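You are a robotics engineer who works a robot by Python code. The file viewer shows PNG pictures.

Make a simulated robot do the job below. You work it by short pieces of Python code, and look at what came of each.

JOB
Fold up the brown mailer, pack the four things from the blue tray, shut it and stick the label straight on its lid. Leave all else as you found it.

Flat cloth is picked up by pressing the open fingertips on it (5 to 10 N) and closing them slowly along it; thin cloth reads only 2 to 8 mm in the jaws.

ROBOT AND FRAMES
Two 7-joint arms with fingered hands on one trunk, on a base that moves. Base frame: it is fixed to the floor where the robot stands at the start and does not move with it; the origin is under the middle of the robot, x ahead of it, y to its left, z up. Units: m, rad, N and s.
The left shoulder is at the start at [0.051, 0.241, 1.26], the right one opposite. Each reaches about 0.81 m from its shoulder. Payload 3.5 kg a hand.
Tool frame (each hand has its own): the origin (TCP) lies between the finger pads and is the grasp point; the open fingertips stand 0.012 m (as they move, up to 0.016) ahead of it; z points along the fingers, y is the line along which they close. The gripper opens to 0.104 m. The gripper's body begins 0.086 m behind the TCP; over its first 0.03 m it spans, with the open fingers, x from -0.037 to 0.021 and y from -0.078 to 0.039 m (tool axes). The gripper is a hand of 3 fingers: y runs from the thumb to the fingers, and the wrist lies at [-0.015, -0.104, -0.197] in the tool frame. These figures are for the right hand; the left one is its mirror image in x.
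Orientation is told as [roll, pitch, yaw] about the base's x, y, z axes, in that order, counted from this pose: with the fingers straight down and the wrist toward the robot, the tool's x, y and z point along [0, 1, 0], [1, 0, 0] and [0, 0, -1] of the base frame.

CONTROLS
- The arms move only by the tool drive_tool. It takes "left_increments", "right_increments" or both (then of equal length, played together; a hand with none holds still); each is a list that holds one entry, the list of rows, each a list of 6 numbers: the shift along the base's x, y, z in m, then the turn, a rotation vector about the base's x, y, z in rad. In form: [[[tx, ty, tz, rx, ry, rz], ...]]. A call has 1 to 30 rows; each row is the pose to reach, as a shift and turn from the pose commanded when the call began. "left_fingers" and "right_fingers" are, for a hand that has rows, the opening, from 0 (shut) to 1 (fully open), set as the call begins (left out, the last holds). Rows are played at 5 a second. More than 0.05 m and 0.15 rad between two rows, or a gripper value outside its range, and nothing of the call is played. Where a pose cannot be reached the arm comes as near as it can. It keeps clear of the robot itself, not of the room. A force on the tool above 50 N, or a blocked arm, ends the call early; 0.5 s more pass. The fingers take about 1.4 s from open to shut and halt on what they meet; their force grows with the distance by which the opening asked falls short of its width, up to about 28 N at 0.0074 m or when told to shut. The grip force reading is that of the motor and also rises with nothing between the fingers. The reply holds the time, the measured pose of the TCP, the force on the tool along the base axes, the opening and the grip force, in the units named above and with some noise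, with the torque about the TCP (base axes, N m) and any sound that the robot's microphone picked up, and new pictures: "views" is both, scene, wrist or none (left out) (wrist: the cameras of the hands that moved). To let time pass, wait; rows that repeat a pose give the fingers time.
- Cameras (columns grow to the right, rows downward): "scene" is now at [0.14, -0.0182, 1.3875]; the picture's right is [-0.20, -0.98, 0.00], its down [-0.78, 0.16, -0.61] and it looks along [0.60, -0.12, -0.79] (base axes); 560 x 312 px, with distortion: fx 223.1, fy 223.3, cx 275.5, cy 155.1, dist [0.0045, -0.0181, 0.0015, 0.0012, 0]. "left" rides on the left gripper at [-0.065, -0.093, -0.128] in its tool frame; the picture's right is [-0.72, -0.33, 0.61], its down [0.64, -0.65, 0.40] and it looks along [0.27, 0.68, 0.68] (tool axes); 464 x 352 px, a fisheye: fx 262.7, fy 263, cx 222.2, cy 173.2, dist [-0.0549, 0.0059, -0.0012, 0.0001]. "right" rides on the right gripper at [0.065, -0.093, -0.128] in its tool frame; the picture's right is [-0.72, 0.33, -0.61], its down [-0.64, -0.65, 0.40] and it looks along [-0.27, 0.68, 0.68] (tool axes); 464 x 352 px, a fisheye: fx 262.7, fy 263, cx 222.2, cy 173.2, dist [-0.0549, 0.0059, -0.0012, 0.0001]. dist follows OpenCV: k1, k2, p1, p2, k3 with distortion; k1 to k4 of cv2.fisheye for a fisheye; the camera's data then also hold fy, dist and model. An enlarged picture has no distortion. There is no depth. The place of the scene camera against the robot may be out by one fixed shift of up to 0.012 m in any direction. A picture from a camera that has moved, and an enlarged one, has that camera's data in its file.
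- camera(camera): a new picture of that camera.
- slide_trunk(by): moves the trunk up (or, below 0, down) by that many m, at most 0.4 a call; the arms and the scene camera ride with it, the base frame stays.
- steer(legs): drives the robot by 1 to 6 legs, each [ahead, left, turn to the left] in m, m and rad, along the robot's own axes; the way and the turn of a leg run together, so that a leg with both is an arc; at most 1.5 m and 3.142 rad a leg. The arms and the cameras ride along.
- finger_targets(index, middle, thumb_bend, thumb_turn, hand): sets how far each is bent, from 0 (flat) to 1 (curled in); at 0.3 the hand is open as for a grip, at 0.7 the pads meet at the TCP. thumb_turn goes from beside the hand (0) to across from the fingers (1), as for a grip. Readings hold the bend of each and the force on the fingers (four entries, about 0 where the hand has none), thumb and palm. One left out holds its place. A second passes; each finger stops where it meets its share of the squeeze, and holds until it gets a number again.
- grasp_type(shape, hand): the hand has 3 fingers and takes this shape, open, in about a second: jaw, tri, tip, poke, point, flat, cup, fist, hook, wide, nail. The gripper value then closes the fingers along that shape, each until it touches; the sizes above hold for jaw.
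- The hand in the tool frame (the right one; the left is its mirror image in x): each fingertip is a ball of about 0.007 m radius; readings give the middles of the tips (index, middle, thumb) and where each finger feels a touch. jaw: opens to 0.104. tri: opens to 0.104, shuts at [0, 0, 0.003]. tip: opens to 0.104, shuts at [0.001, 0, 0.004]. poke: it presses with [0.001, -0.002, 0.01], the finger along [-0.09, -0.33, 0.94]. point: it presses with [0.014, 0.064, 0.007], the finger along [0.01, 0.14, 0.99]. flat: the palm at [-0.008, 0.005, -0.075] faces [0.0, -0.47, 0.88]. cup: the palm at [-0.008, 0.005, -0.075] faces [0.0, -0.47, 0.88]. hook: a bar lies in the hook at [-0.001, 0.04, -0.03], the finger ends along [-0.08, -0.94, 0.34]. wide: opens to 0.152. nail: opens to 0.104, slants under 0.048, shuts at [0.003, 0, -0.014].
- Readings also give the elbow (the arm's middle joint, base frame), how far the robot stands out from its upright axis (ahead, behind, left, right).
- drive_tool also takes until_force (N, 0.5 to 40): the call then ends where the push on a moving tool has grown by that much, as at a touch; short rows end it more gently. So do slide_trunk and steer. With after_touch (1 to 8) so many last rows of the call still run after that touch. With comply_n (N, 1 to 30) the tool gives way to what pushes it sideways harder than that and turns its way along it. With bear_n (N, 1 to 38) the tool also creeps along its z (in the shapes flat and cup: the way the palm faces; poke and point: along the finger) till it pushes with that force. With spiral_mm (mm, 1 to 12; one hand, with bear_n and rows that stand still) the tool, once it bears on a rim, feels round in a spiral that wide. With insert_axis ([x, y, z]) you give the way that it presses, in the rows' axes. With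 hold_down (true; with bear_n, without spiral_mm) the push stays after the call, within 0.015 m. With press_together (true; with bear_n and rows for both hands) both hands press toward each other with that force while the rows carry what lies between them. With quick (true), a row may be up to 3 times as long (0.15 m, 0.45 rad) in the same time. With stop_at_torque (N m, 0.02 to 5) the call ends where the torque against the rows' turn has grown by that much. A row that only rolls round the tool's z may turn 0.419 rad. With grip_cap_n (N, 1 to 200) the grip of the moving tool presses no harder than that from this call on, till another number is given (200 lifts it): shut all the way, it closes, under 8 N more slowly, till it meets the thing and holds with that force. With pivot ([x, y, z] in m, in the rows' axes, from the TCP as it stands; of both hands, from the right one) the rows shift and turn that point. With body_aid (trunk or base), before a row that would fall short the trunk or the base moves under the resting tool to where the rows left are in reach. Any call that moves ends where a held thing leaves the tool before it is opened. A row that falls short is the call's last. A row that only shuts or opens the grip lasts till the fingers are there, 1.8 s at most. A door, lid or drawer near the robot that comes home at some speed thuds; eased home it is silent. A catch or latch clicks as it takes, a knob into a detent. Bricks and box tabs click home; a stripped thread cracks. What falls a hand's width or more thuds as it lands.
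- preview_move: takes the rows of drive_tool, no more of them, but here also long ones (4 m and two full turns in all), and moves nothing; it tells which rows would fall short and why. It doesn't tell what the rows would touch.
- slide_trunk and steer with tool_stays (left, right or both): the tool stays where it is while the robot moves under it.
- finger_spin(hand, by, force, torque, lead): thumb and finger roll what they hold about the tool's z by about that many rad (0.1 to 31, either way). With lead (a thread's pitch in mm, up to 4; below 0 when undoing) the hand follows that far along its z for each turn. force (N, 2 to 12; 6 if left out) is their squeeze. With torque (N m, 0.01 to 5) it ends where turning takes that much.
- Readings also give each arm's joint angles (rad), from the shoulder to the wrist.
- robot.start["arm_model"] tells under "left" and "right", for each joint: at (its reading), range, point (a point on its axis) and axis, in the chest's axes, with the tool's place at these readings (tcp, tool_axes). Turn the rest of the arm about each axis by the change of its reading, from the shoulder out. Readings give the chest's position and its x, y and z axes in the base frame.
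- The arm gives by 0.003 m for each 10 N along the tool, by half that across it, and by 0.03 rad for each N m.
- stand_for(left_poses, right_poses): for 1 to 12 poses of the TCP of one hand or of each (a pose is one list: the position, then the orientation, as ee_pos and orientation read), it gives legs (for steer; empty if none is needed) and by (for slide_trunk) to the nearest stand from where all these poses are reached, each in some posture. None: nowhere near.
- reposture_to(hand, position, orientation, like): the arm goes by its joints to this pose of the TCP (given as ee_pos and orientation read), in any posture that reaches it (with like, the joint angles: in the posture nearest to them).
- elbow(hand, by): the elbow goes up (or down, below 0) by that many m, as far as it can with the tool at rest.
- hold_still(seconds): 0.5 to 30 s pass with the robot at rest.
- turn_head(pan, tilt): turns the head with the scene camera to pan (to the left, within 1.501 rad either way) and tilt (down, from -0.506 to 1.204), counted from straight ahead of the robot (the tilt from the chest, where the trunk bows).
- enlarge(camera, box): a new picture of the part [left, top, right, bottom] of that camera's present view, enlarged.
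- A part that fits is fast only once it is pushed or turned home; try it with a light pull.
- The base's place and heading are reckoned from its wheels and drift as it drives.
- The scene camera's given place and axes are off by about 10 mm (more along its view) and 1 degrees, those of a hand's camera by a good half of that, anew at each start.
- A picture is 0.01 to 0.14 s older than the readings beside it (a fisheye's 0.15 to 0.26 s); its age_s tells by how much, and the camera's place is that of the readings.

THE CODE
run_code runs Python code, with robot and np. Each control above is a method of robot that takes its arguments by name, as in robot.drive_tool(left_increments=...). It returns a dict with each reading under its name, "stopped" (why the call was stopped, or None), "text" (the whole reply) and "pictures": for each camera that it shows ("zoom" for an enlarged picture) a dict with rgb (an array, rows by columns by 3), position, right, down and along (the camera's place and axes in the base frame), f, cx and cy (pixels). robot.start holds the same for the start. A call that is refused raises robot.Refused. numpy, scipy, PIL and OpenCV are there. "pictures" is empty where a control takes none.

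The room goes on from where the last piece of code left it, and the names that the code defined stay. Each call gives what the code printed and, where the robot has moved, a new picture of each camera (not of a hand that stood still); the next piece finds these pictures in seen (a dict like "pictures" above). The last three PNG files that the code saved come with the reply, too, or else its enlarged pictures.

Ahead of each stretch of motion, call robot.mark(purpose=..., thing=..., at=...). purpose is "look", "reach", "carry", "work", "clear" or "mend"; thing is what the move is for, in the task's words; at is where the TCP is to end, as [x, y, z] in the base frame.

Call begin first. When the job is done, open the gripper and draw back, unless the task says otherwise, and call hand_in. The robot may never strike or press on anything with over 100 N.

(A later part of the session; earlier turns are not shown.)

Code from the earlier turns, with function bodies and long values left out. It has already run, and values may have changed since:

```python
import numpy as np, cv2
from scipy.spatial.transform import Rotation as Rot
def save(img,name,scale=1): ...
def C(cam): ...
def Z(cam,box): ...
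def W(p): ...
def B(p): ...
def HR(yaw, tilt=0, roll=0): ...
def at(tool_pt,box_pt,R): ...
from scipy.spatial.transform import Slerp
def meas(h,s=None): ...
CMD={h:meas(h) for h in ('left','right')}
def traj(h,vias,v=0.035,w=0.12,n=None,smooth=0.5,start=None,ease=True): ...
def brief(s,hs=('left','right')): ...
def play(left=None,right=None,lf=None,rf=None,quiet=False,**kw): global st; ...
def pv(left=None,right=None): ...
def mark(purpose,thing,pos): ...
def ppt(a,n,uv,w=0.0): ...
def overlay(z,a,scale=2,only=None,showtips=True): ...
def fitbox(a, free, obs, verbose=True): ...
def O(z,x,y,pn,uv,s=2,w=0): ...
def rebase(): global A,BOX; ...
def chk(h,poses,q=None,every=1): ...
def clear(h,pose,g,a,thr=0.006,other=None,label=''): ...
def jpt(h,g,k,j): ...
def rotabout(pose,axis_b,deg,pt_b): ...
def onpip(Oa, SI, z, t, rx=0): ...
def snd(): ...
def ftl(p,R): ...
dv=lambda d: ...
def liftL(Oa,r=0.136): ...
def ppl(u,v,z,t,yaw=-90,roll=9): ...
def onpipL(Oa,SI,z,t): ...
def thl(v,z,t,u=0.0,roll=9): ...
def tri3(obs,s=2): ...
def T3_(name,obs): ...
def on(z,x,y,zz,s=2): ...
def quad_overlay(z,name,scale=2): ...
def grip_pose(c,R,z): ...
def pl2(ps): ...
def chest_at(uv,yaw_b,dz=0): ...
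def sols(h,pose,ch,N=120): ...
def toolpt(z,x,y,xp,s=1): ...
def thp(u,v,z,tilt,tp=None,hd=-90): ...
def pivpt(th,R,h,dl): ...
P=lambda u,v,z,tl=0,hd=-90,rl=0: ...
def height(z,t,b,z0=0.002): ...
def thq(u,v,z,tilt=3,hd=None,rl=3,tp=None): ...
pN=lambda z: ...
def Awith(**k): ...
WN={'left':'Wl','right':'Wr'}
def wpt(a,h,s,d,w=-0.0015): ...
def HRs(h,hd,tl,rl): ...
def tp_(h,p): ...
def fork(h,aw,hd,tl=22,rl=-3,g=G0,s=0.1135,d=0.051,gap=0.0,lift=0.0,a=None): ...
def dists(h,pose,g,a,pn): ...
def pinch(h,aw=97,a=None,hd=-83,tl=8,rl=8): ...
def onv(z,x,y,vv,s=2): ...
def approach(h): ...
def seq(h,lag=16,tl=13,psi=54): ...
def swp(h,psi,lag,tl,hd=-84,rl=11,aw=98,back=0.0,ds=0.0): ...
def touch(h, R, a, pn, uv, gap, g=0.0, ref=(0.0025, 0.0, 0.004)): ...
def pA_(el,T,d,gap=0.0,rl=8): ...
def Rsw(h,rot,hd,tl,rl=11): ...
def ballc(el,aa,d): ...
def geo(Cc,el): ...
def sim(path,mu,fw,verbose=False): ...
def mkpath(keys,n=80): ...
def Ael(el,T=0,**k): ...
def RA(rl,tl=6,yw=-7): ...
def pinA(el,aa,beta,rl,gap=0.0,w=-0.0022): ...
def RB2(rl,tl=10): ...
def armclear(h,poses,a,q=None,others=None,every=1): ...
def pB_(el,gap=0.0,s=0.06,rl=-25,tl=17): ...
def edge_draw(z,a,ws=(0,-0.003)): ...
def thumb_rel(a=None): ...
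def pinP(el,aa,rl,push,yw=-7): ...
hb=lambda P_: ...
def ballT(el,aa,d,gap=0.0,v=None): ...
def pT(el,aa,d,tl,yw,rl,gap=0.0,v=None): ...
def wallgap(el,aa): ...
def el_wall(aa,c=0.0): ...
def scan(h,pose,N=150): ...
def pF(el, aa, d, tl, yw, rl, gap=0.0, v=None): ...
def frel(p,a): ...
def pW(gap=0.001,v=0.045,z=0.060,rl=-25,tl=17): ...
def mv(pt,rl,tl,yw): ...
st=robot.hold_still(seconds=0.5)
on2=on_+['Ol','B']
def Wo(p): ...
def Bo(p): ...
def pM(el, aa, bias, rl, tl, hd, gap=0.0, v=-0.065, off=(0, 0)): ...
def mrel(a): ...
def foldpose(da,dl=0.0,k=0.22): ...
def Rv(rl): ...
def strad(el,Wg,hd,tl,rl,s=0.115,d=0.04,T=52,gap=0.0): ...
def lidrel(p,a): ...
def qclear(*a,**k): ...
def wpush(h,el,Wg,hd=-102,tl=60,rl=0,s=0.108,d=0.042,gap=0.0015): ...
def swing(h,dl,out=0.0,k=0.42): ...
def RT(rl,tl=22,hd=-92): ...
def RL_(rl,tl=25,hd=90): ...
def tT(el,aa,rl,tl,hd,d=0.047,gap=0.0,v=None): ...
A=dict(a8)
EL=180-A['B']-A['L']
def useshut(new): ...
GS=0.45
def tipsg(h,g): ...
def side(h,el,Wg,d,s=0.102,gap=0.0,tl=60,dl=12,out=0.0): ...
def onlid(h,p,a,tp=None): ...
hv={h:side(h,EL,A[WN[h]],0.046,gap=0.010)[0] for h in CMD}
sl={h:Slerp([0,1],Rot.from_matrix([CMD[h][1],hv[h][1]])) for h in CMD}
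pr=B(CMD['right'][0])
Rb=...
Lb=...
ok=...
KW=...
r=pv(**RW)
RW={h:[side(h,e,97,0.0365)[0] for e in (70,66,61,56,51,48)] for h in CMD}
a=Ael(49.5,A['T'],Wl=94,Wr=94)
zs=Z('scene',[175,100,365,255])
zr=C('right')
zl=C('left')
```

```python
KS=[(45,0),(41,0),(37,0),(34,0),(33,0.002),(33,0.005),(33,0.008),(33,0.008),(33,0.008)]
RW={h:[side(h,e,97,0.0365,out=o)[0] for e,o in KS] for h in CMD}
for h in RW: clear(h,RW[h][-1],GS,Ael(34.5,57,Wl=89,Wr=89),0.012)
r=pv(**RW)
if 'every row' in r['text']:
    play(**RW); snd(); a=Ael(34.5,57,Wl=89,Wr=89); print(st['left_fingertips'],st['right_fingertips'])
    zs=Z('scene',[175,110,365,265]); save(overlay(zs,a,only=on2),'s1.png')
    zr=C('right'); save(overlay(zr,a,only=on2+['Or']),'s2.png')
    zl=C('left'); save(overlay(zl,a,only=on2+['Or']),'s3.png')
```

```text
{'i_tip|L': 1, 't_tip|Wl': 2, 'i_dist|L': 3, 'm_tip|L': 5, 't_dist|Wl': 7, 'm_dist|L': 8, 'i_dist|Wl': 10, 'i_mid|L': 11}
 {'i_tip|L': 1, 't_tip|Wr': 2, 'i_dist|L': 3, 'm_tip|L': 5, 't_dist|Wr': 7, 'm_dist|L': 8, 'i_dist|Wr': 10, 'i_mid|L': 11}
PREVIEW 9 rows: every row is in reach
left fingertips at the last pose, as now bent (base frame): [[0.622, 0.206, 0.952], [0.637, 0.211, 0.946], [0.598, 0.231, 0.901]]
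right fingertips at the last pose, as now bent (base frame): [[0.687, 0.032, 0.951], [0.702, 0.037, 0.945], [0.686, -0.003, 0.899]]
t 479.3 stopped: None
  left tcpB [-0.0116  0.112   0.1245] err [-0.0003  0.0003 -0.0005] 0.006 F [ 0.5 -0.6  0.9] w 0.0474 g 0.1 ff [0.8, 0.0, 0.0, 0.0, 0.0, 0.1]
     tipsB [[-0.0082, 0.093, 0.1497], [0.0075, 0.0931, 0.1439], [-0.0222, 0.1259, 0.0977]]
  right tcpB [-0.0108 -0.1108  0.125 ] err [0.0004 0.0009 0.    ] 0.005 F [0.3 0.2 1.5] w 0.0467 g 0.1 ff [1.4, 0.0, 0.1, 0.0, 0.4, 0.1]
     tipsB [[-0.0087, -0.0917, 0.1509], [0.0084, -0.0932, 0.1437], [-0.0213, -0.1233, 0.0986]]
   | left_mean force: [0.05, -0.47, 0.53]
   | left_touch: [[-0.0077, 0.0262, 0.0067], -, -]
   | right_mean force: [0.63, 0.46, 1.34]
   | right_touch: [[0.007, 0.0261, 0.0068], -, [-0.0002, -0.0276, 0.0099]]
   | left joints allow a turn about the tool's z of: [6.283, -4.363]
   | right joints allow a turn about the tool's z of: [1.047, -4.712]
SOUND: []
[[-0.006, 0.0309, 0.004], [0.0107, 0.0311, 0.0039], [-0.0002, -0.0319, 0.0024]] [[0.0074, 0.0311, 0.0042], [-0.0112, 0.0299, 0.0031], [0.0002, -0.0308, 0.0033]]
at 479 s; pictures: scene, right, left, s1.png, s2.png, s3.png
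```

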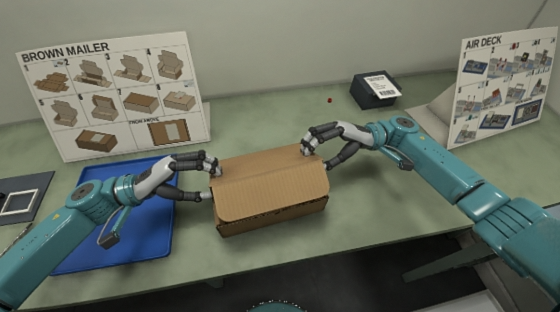

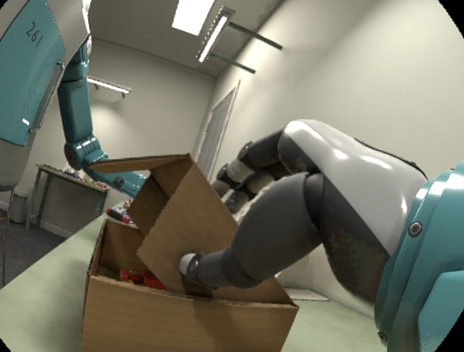

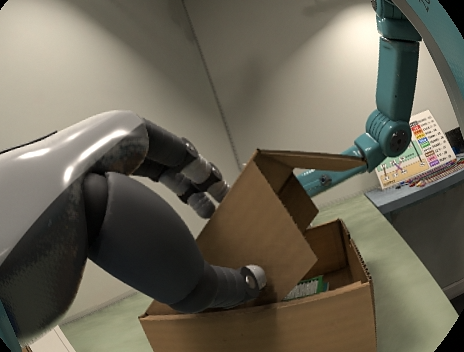

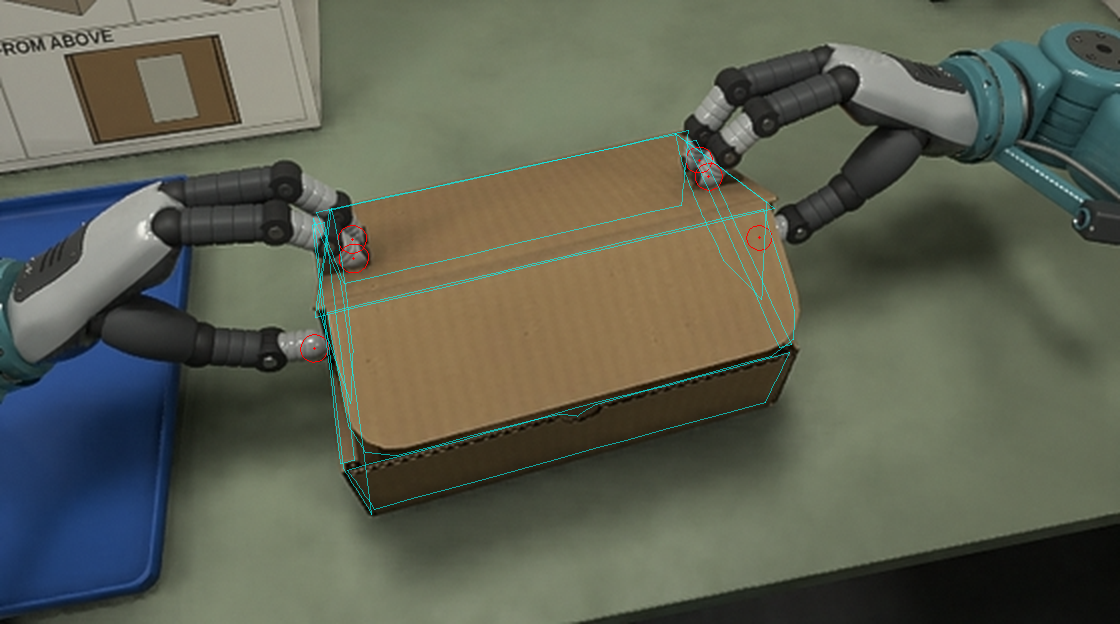

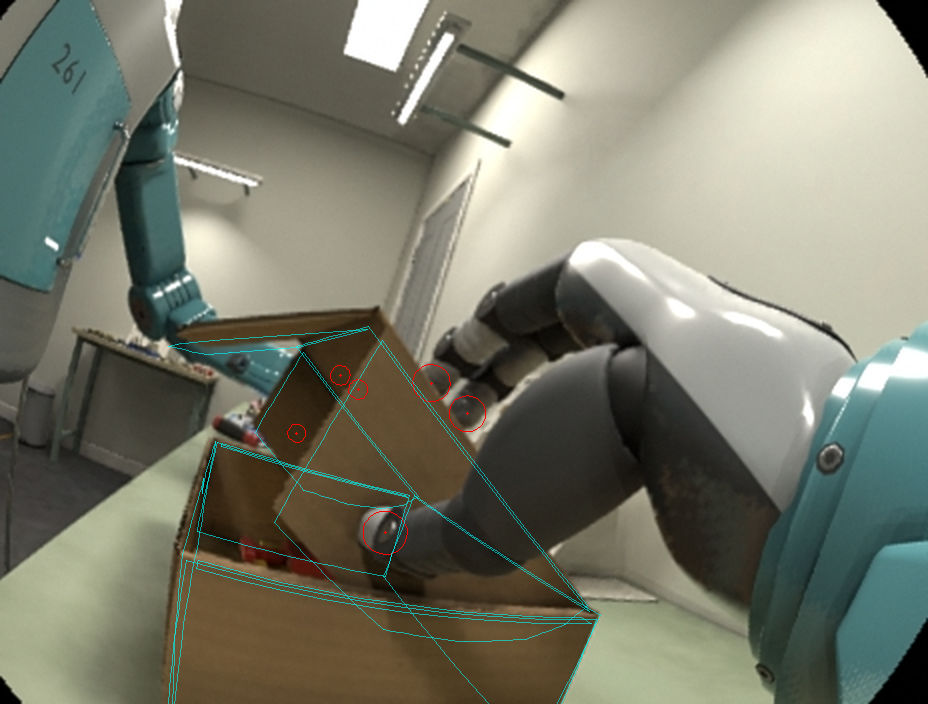

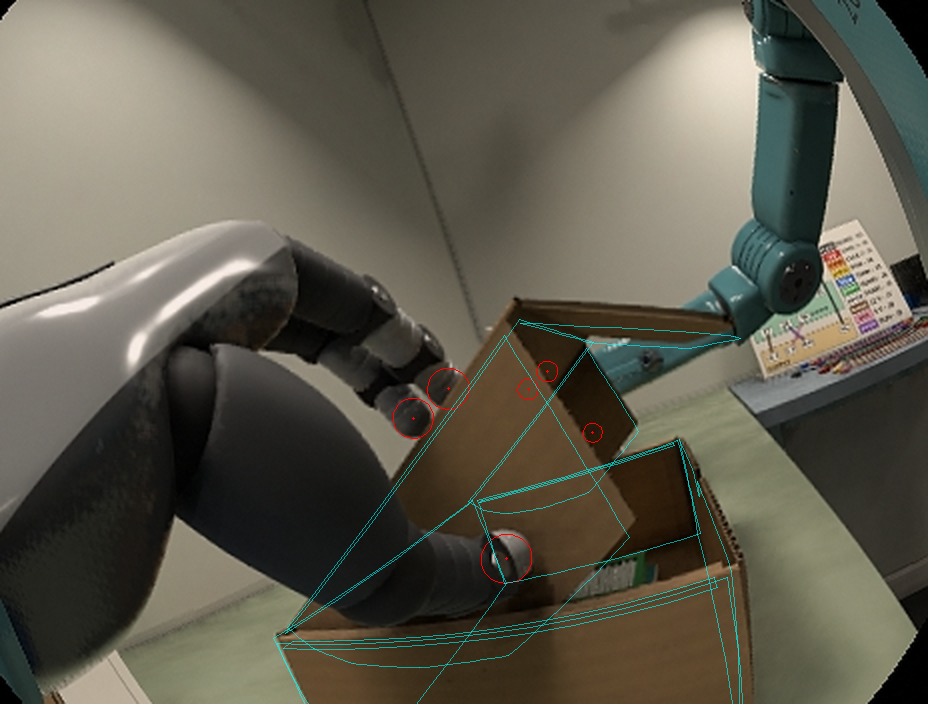

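```python
w_=-0.003
obs=[O(zs,776,201,'L',(0.3085,-0.1125),w=w_),O(zs,314,308,'L',(0.3085,0.1125),w=w_),O(zs,348,467,'F',(-0.154,0.1205)),O(zs,792,348,'F',(-0.154,-0.1205)),O(zs,392,448,'T',(0.378,0.089),w=w_),O(zs,758,357,'T',(0.378,-0.089),w=w_),O(zs,688,131,'B',(0.155,-0.1205),w=-0.0015),
O(zr,380,307,'L',(0.3085,-0.1125),w=w_),O(zr,274,512,'Wr',(0.2788,-0.178),w=w_),O(zl,515,298,'L',(0.3085,0.1125),w=w_),O(zl,635,522,'Wl',(0.2788,0.178),w=w_),O(zl,680,439,'F',(-0.154,-0.1205)),O(zr,217,441,'F',(-0.154,0.1205))]
a9=fitbox(Ael(35,57,Wl=89,Wr=89),['du','dv','rz','L','T'],obs); print('el',180-a9['B']-a9['L'])
for h in CMD: print(h,onlid(h,meas(h),a9,np.array(st[h+'_fingertips'])).tolist())
THL=np.array([0,-0.059,0.0022])
def drv(el,s=0.042,gap=0.0,v=0.015,rl=-15,tl=9,hd=-89):
    R=Rv(rl)@HR(hd,tl,0); return (at(THL,ppt(Ael(el),'L',(0.155+s,v),-0.003-0.0068-gap),R),R)
for rl in (-25,-15,-5):
    p=drv(35,rl=rl); print(rl,B(p[0]).round(3)); clear('left',p,1.0,a9,0.02,other=('right',CMD['right'],GS)); chk('left',[drv(35,rl=rl,gap=0.03,v=0.12),p,drv(2,rl=rl+10)])
```

```text
{'du': -0.0013, 'dv': 0.0001, 'rz': -0.0132, 'L': 58.4644, 'T': 73.1025} res mm [1.3 1.  2.8 3.9 2.6 3.  0.3 2.2 1.1 3.4 3.  1.2 2.2]
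el 35.724199999999996
left [[0.1182, 0.0929, -0.0059], [0.1021, 0.093, -0.0104], [0.0992, 0.1258, 0.0444]]
right [[0.1192, -0.0918, -0.0066], [0.1011, -0.0933, -0.0108], [0.0989, -0.1234, 0.0431]]
-25 [ 0.061 -0.043  0.115]
 {'t_tip|L': -1, 't_dist|L': 4, 'i_tip|L': 17, 'm_tip|L': 19}
0 0.0001 [ 1.38  0.34 -1.35  1.09 -1.04  1.22  2.39] elb [-0.05  0.38  0.32] wr [0.165 0.196 0.296] cam [0.065 0.173 0.27 ]
1 0.0000 [ 1.36  0.05 -1.39  0.86 -1.09  1.13  2.41] elb [-0.05  0.29  0.31] wr [0.148 0.091 0.272] cam [0.047 0.068 0.245]
2 0.0000 [ 1.35  0.16 -1.47  1.17 -1.24  0.91  2.51] elb [-0.05  0.32  0.3 ] wr [0.105 0.091 0.264] cam [0.011 0.068 0.221]
-15 [ 0.059 -0.043  0.116]
 {'t_tip|L': 0, 't_dist|L': 4, 'i_tip|L': 16, 'i_dist|L': 19}
0 0.0000 [ 1.39  0.43 -1.37  1.31 -1.16  1.07  2.43] elb [-0.05  0.4   0.32] wr [0.135 0.196 0.31 ] cam [0.04  0.173 0.266]
1 0.0000 [ 1.37  0.15 -1.43  1.13 -1.23  0.96  2.5 ] elb [-0.05  0.32  0.31] wr [0.117 0.091 0.285] cam [0.023 0.068 0.242]
2 0.0000 [ 1.38  0.23 -1.54  1.36 -1.43  0.76  2.64] elb [-0.05  0.34  0.31] wr [0.073 0.091 0.272] cam [-0.012  0.068  0.213]
-5 [ 0.057 -0.043  0.117]
 {'t_tip|L': 0, 't_dist|L': 4, 'i_tip|L': 14, 'i_dist|L': 17, 'i_mid|OTHER': 17, 'i_tip|Wr': 18, 'i_dist|OTHER': 20}
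0 0.0000 [ 1.4   0.51 -1.41  1.5  -1.3   0.92  2.49] elb [-0.06  0.42  0.33] wr [0.102 0.196 0.318] cam [0.017 0.173 0.259]
1 0.0000 [ 1.4   0.22 -1.49  1.33 -1.41  0.82  2.62] elb [-0.05  0.34  0.32] wr [0.085 0.091 0.294] cam [0.    0.068 0.234]
2 0.0000 [ 1.42  0.27 -1.62  1.53 -1.7   0.64  2.83] elb [-0.05  0.35  0.32] wr [0.04  0.091 0.275] cam [-0.034  0.068  0.202]
at 479 s; pictures: none, as the robot has not moved
```

```python
a9['T']=58; A=dict(a9); rebase(); EL=180-A['B']-A['L']
SD_=0.053
def drv(el,s=SD_,gap=0.0,v=0.022,rl=-20,tl=9,hd=-87):
    R=Rv(rl)@HR(hd,tl,0); return (at(THL,ppt(Ael(el),'L',(0.155+s,v),-0.003-0.0068-gap),R),R)
p,R=CMD['left']; pb=B(p); hv=drv(EL,gap=0.006); sl=Slerp([0,1],Rot.from_matrix([R,hv[1]]))
Lb=traj('left',[(W(pb+[0.008,0.012,0.016]),sl(0.03).as_matrix()),(W((0.04,0.125,0.175)),sl(0.4).as_matrix()),(W((0.075,0.03,0.175)),sl(0.85).as_matrix()),drv(EL,gap=0.025),hv],v=[0.015,0.03,0.035,0.03,0.012],w=0.13)
ok=True
for i,q_ in enumerate(Lb):
    c=qclear('left',q_,min(1,GS+0.14*(i+1)),A,0.016,other=('right',CMD['right'],GS)); print(i,c)
    if 0<i<len(Lb)-1 and min(list(c.values())+[99])<5: ok=False
r=pv(left=Lb)
if ok and 'every row' in r['text']:
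    mark('reach','lid of the mailer',hv[0]); play(left=Lb,lf=1.0); snd(); brief(st,['right'])
    print(onlid('left',meas('left'),A,np.array(st['left_fingertips'])).tolist())
    zs=Z('scene',[175,90,365,265]); save(overlay(zs,A,only=on2),'s1.png')
    zr=C('right'); save(overlay(zr,A,only=on2+['Or']),'s2.png')
```

```text
0 {'i_tip|L': 10, 'm_tip|L': 15, 'i_dist|L': 12, 't_dist|Wl': 14, 't_tip|Wl': 10}
1 {}
2 {}
3 {}
4 {}
5 {}
6 {}
7 {}
8 {}
9 {}
10 {}
11 {'t_dist|L': 15, 't_tip|L': 11}
12 {'t_dist|L': 10, 't_tip|L': 5}
PREVIEW 13 rows: every row is in reach
left fingertips at the last pose, as now bent (base frame): [[0.735, 0.077, 0.932], [0.749, 0.083, 0.926], [0.712, 0.135, 0.922]]
t 482.4 stopped: None
  left tcpB [ 0.0553 -0.0365  0.1283] err [-0.0015 -0.0007  0.0014] 0.005 F [-0.3  0.4  0. ] w 0.0967 g 0.0 ff [0.0, 0.0, 0.1, 0.0, 0.0, 0.0]
     tipsB [[0.0551, -0.0946, 0.1358], [0.0701, -0.0933, 0.1288], [0.0475, 0.021, 0.1185]]
  right tcpB [-0.0092 -0.1129  0.1256] err [ 0.0007 -0.0011  0.0006] 0.005 F [ 1.  -0.6  1.1] w 0.0466 g 0.0 ff [1.3, 0.0, 0.0, 0.0, 0.1, 0.1]
     tipsB [[-0.0065, -0.0951, 0.1496], [0.01, -0.0954, 0.1443], [-0.0196, -0.1253, 0.0992]]
   | right_touch: [[0.0075, 0.0247, 0.0072], -, -]
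   | left joints allow a turn about the tool's z of: [0.524, -0.175]
SOUND: []
t 482.4 stopped: None
  right tcpB [-0.0092 -0.1129  0.1256] err [ 0.0007 -0.0011  0.0006] 0.005 F [ 1.  -0.6  1.1] w 0.0466 g 0.0 ff [1.3, 0.0, 0.0, 0.0, 0.1, 0.1]
     tipsB [[-0.0065, -0.0951, 0.1496], [0.01, -0.0954, 0.1443], [-0.0196, -0.1253, 0.0992]]
   | right_touch: [[0.0075, 0.0247, 0.0072], -, -]
   | left joints allow a turn about the tool's z of: [0.524, -0.175]
[[0.0597, -0.0946, -0.0309], [0.0434, -0.0933, -0.0339], [0.0558, 0.021, -0.0124]]
at 483 s; pictures: scene, left, s1.png, s2.png
```

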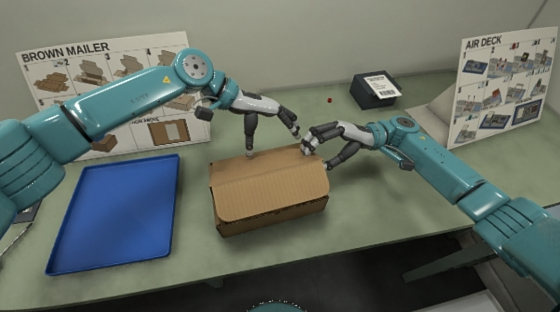

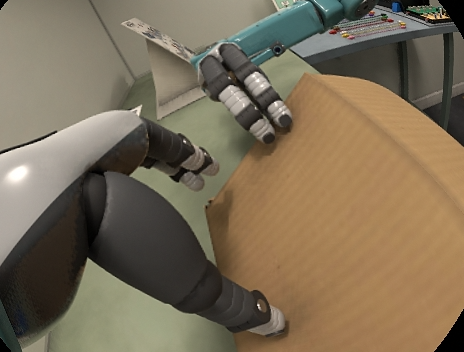

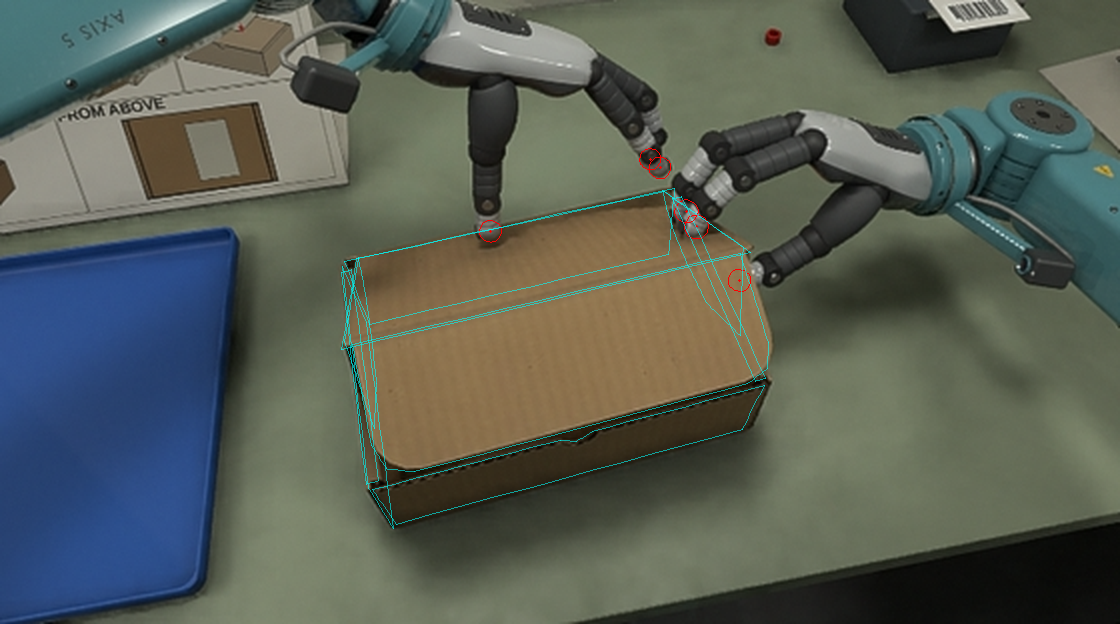

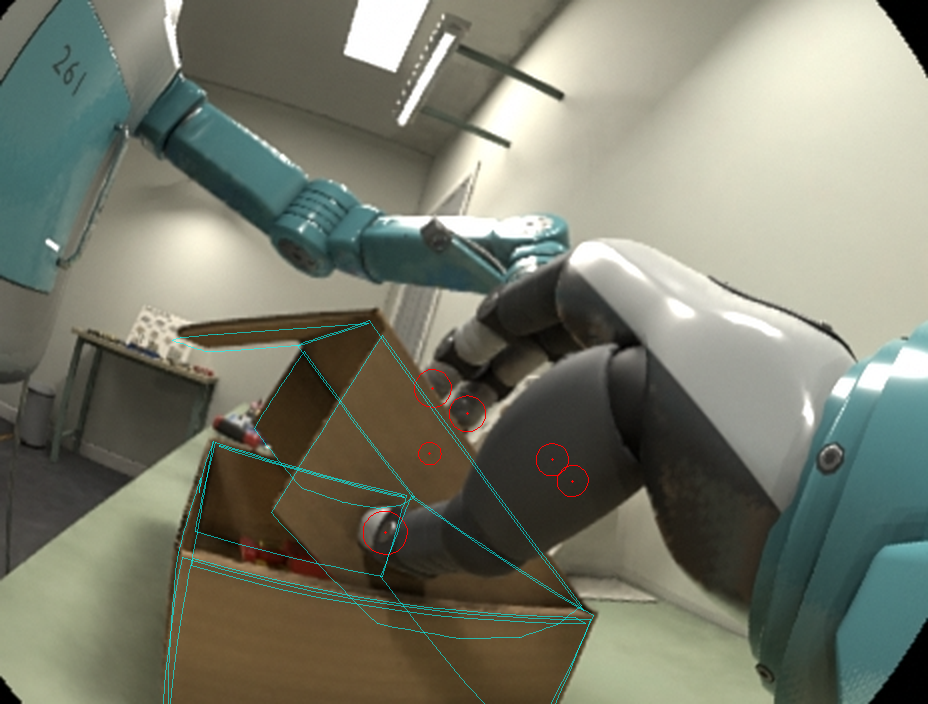

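```python
Lr=[drv(EL,gap=g) for g in (0.002,-0.0005,-0.002,-0.003)]
p,R=CMD['right']; pb=B(p)
Rr=[(p,R)]*4+[(W(pb+d),R) for d in ((0.003,-0.003,0.005),(0.004,-0.016,0.012),(0.0,-0.036,0.022))]
mark('work','lid of the mailer',Lr[-1][0])
play(left=Lr,right=Rr); snd()
print(onlid('left',meas('left'),A,np.array(st['left_fingertips'])).tolist())
zs=Z('scene',[175,90,365,265]); save(overlay(zs,A,only=on2),'s1.png')
zr=C('right'); save(overlay(zr,A,only=on2+['Or']),'s2.png')
```

```text
t 484.7 stopped: None
  left tcpB [ 0.0504 -0.0369  0.1203] err [-0.0011 -0.0011  0.0007] 0.005 F [ 1.  -1.   1.6] w 0.1004 g 0.0 ff [0.1, 0.0, 0.1, 0.0, 2.8, 0.0]
     tipsB [[0.0501, -0.095, 0.1273], [0.0651, -0.0938, 0.1203], [0.0434, 0.0225, 0.1112]]
  right tcpB [-0.0098 -0.1477  0.1467] err [ 0.0002  0.0001 -0.0003] 0.005 F [0.2 0.3 0. ] w 0.0459 g 0.1 ff [0.0, 0.0, 0.0, 0.0, 0.0, 0.0]
     tipsB [[-0.007, -0.1298, 0.1707], [0.0094, -0.1301, 0.1654], [-0.0202, -0.1602, 0.1203]]
   | left_touch: [-, -, [-0.0032, -0.065, 0.0068]]
   | left joints allow a turn about the tool's z of: [0.524, -0.175]
   | right joints allow a turn about the tool's z of: [1.222, -0.698]
SOUND: []
[[0.0588, -0.095, -0.0211], [0.0426, -0.0938, -0.0241], [0.0548, 0.0225, -0.0041]]
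at 485 s; pictures: scene, right, left, s1.png, s2.png
```

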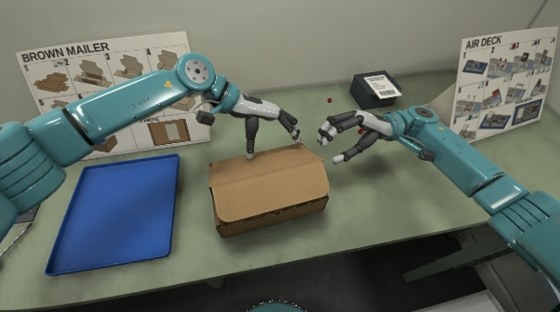

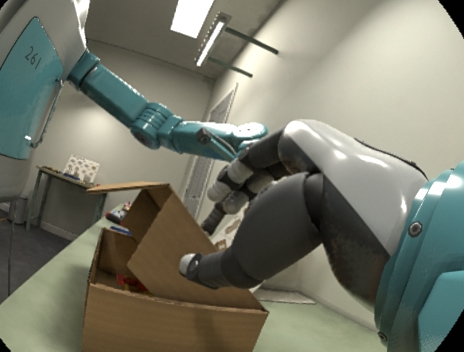

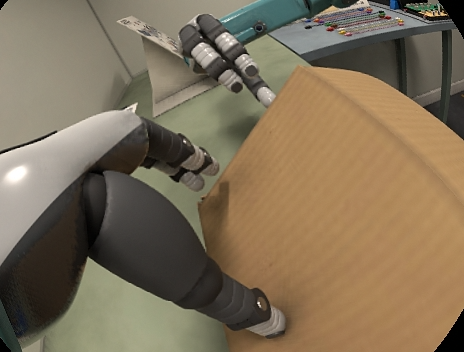

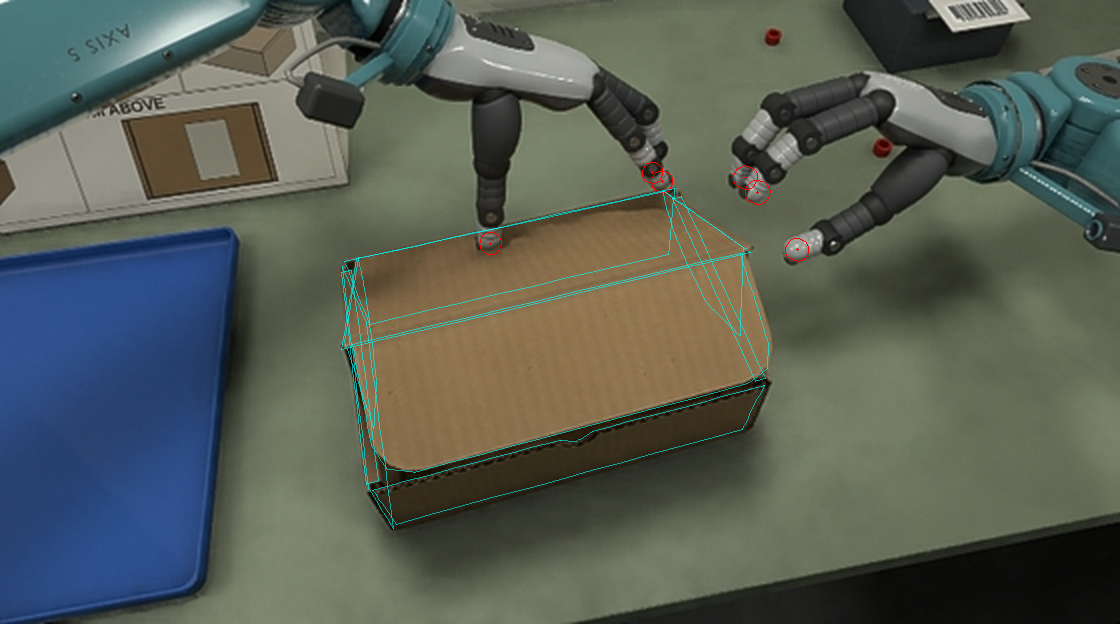

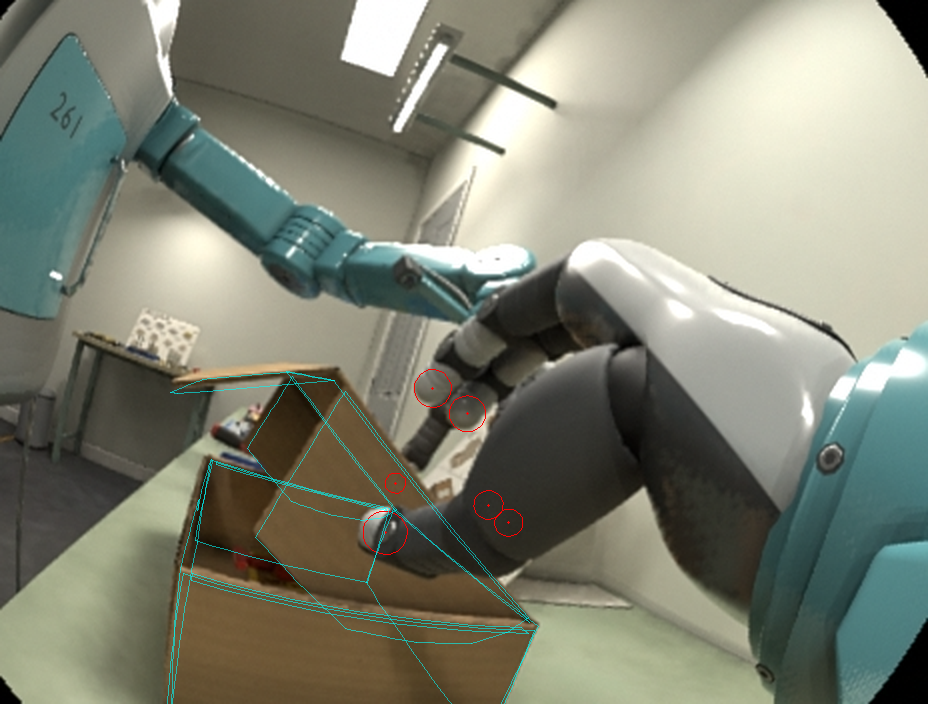

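```python
useshut(True)
def tR(el,aa,rl,d=0.047,gap=0.0,v=0.012,tl=32,hd=94):
    a=Ael(el,aa,Wl=89,Wr=89); return touch('right',Rv(rl)@HR(hd,tl,0),a,'T',(0.3085+d,v),gap),a
ps=[]
for el,aa,rl in ((35.7,58,6),(34,80,9),(32,100,12),(27,101,13),(20,99,13)):
    p,a=tR(el,aa,rl); ps.append(p); clear('right',p,0.0,a,0.008,other=('left',drv(el,rl=-28+(35-el)*0.7,tl=3),1.0),label=f'   {el} {aa} {B(p[0]).round(3)} tip {ppt(a,"T",(0.378,0),-0.003).round(4)}')
hv=tR(EL,58,6,gap=0.006)[0]; p,R=CMD['right']; sl=Slerp([0,1],Rot.from_matrix([R,hv[1]]))
Rb=traj('right',[(W((-0.05,-0.165,0.178)),sl(0.3).as_matrix()),(W((-0.09,-0.08,0.19)),sl(0.75).as_matrix()),tR(EL,58,6,gap=0.022)[0],hv],v=[0.03,0.035,0.03,0.012],w=0.13)
chk('right',Rb[::3]+ps,every=2)
ok=True
for i,q_ in enumerate(Rb):
    c=qclear('right',q_,max(0,GS-0.14*i),A,0.016,other=('left',CMD['left'],1.0)); print(i,c)
    if i<len(Rb)-1 and min(list(c.values())+[99])<7: ok=False
# the thumb rolls onto its pad meanwhile
p0,R0_=CMD['left']; ball=p0+R0_@THL; R1_=drv(EL,rl=-27,tl=3)[1]; s2_=Slerp([0,1],Rot.from_matrix([R0_,R1_]))
Lb=[(ball-s2_(t).as_matrix()@THL,s2_(t).as_matrix()) for t in np.linspace(0,1,len(Rb)+1)[1:]]
clear('left',Lb[-1],1.0,A,0.012)
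r=pv(left=Lb,right=Rb)
if ok and 'every row' in r['text']:
    mark('reach','tuck flap of the mailer lid',hv[0]); play(left=Lb,right=Rb,rf=0.0); snd()
    print(onlid('left',meas('left'),A,np.array(st['left_fingertips'])).tolist())
    zs=Z('scene',[175,90,365,265]); save(overlay(zs,A,only=on2),'s1.png')
    zr=C('right'); save(overlay(zr,A,only=on2+['Or']),'s2.png')
```

```text
35.7 58 [-0.09   0.01   0.159] tip [-0.1051  0.      0.1393] {'m_tip|T': 0, 't_tip|T': 1, 't_dist|T': 3, 'm_dist|T': 3, 'i_tip|T': 4}
   34 80 [-0.087  0.01   0.138] tip [-0.0922  0.      0.1115] {'m_tip|T': 0, 'm_dist|T': 3, 't_tip|T': 4, 't_dist|T': 6}
   32 100 [-0.08  0.01  0.12] tip [-0.0732  0.      0.092 ] {'m_tip|T': 0, 'm_dist|T': 2, 't_tip|T': 7, 't_dist|T': 8}
   27 101 [-0.082  0.01   0.106] tip [-0.073   0.      0.0778] {'m_tip|T': 0, 'm_dist|T': 2, 't_tip|T': 7}
   20 99 [-0.087  0.01   0.087] tip [-0.0746  0.      0.0591] {'m_tip|T': 0, 'm_dist|T': 1, 't_tip|F': 2, 'i_tip|F': 5, 't_dist|F': 5, 'm_tip|F': 7, 'm_mid|T': 8, 't_tip|T': 8}
0 0.0000 [ 0.5   0.78 -0.41  1.36 -0.64  1.49  1.82] elb [-0.28 -0.37  0.21] wr [-0.001 -0.375  0.167] cam [-0.086 -0.31   0.167]
2 0.0000 [ 0.52  0.91 -0.58  2.18 -1.15  1.01  2.07] elb [-0.29 -0.39  0.23] wr [-0.076 -0.22   0.288] cam [-0.155 -0.176  0.232]
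4 0.0001 [ 0.58  0.82 -0.7   2.16 -1.33  0.97  2.12] elb [-0.27 -0.37  0.21] wr [-0.073 -0.182  0.273] cam [-0.151 -0.141  0.212]
6 0.0000 [ 0.5   0.79 -0.71  2.1  -1.37  0.93  1.93] elb [-0.28 -0.37  0.2 ] wr [-0.075 -0.182  0.236] cam [-0.145 -0.141  0.167]
8 0.0000 [ 0.42  0.78 -0.73  2.06 -1.38  0.9   1.81] elb [-0.3  -0.36  0.19] wr [-0.084 -0.182  0.202] cam [-0.153 -0.141  0.132]
0 {}
1 {}
2 {}
3 {}
4 {}
5 {}
6 {}
7 {}
8 {'m_tip|T': 12, 'm_dist|T': 15, 't_dist|T': 15, 't_tip|T': 13}
9 {'m_tip|T': 6, 't_dist|T': 9, 'i_dist|T': 15, 't_tip|T': 7, 'i_tip|T': 10, 'm_dist|T': 9}
 {'t_tip|L': -4, 't_dist|L': 1, 'i_tip|L': 3, 'm_tip|L': 4, 'i_dist|L': 7, 'm_dist|L': 8}
PREVIEW 10 rows: every row is in reach
left fingertips at the last pose, as now bent (base frame): [[0.739, 0.049, 0.916], [0.753, 0.055, 0.908], [0.696, 0.159, 0.912]]
right fingertips at the last pose, as now bent (base frame): [[0.553, 0.12, 0.978], [0.569, 0.127, 0.979], [0.583, 0.076, 0.947]]
t 487.2 stopped: None
  left tcpB [ 0.0507 -0.0371  0.1129] err [ 0.0008 -0.0004 -0.0003] 0.005 F [-0.4  0.8  1.5] w 0.0987 g 0.1 ff [0.1, 0.0, 0.0, 0.0, 1.2, 0.0]
     tipsB [[0.0486, -0.0956, 0.1145], [0.0627, -0.0942, 0.1058], [0.0457, 0.0231, 0.1113]]
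  right tcpB [-0.0933  0.0104  0.1639] err [-0.001   0.0007 -0.0003] 0.007 F [0.2 0.  0.6] w 0.0001 g 27.6 ff [0.0, 0.1, 0.0, 0.0, 0.0, 0.0]
     tipsB [[-0.1003, 0.0145, 0.1611], [-0.0833, 0.0132, 0.1632], [-0.0922, 0.0094, 0.1625]]
   | left_touch: [-, -, [-0.0012, -0.0594, 0.0084]]
   | left joints allow a turn about the tool's z of: [0.175, -0.349]
   | right joints allow a turn about the tool's z of: [0.524, -3.491]
SOUND: []
[[0.0525, -0.0956, -0.0098], [0.0361, -0.0942, -0.011], [0.0531, 0.0231, -0.0055]]
at 487 s; pictures: scene, right, left, s1.png, s2.png
```

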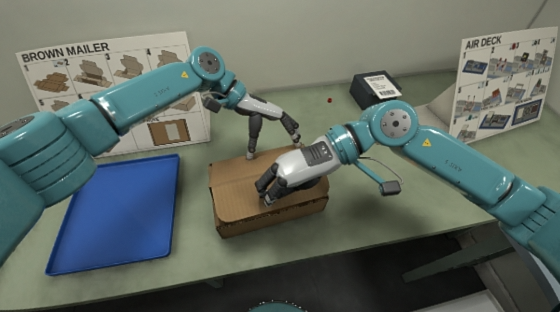

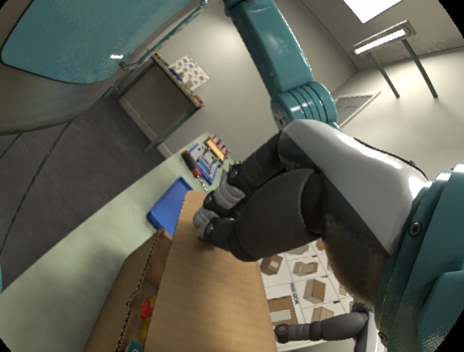

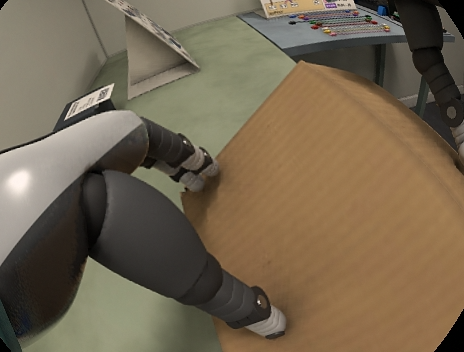

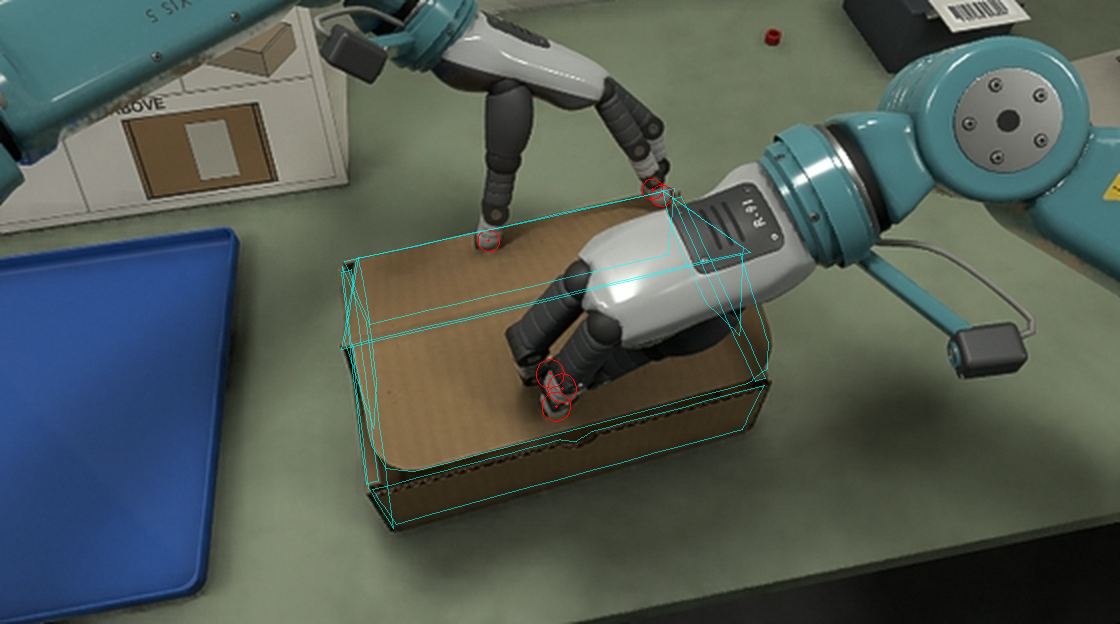

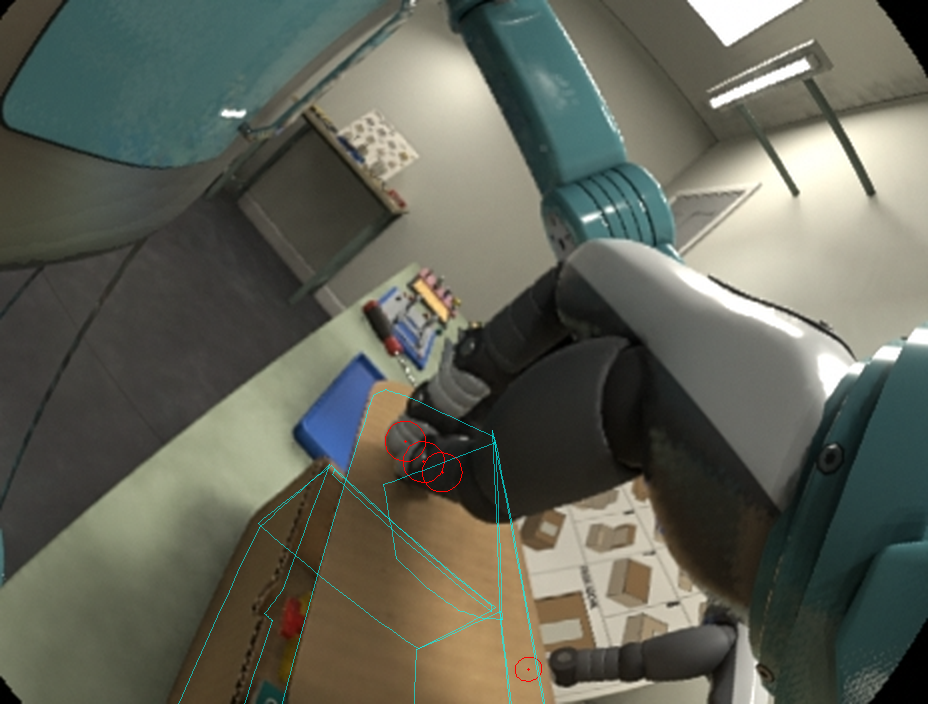

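```python
KT=[(35.7,58,6,0.050,0.001,-0.0032),(35.3,64,7,0.050,0,-0.0035),(34.8,73,8,0.049,0,-0.0036),(34.2,83,9.5,0.0475,0,-0.0037),(33.4,92,11,0.046,0,-0.0038),(32.5,99,12,0.045,0,-0.004),(32,102,12.5,0.0445,0,-0.004),(32,102,12.5,0.0445,0,-0.004),(32,102,12.5,0.0445,0,-0.004)]
Rr=[tR(el,aa,rl,d=d,gap=g)[0] for el,aa,rl,d,g,gl in KT]
def drv2(el,gap): return drv(el,gap=gap,rl=-27+(35.7-el)*0.8,tl=3+(35.7-el)*0.06)
Lr=[drv2(el,gl) for el,aa,rl,d,g,gl in KT]
print((B(Lr[0][0])-B(CMD['left'][0])).round(4))
r=pv(left=Lr,right=Rr)
if 'every row' in r['text']:
    mark('work','tuck flap of the mailer lid',Rr[-1][0]); play(left=Lr,right=Rr); snd(); a=Ael(32,102,Wl=89,Wr=89)
    zs=Z('scene',[190,125,350,255]); save(overlay(zs,a,only=on2),'s1.png')
    zr=C('right'); save(overlay(zr,a,only=on2+['Or']),'s2.png')
    zr2=Z('right',[90,170,270,350]); save(overlay(zr2,a,only=['T','F','L']),'s3.png')
```

```text
[-0.0001  0.     -0.0002]
PREVIEW 9 rows: every row is in reach
left fingertips at the last pose, as now bent (base frame): [[0.737, 0.048, 0.913], [0.751, 0.054, 0.905], [0.693, 0.158, 0.909]]
right fingertips at the last pose, as now bent (base frame): [[0.578, 0.105, 0.92], [0.594, 0.109, 0.925], [0.587, 0.103, 0.922]]
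t 489.5 stopped: None
  left tcpB [ 0.0481 -0.0358  0.1103] err [0.001  0.0009 0.0001] 0.007 F [ 1.7 -0.1  1.9] w 0.099 g 0.0 ff [0.3, 0.2, 0.0, 0.0, 1.8, 0.1]
     tipsB [[0.0457, -0.0943, 0.1124], [0.0608, -0.096, 0.1053], [0.0452, 0.0269, 0.1095]]
  right tcpB [-0.0782  0.009   0.1221] err [-0.0007 -0.0007  0.0003] 0.007 F [-3.3  0.7  0.3] w 0.0001 g 28.4 ff [0.0, 0.0, 0.1, 0.1, 0.1, 0.0]
     tipsB [[-0.0848, 0.0112, 0.1187], [-0.0657, 0.0116, 0.1241], [-0.0763, 0.0096, 0.123]]
   | left_mean force: [1.46, 0.62, 1.15]
   | left_touch: [[-0.0068, 0.058, 0.0094], -, [0.0001, -0.0639, 0.0049]]
   | right_mean force: [-2.24, -1.34, 1.57]
   | left joints allow a turn about the tool's z of: [0.349, -0.349]
   | right joints allow a turn about the tool's z of: [1.222, -3.665]
SOUND: []
at 490 s; pictures: scene, right, s1.png, s2.png, s3.png
```

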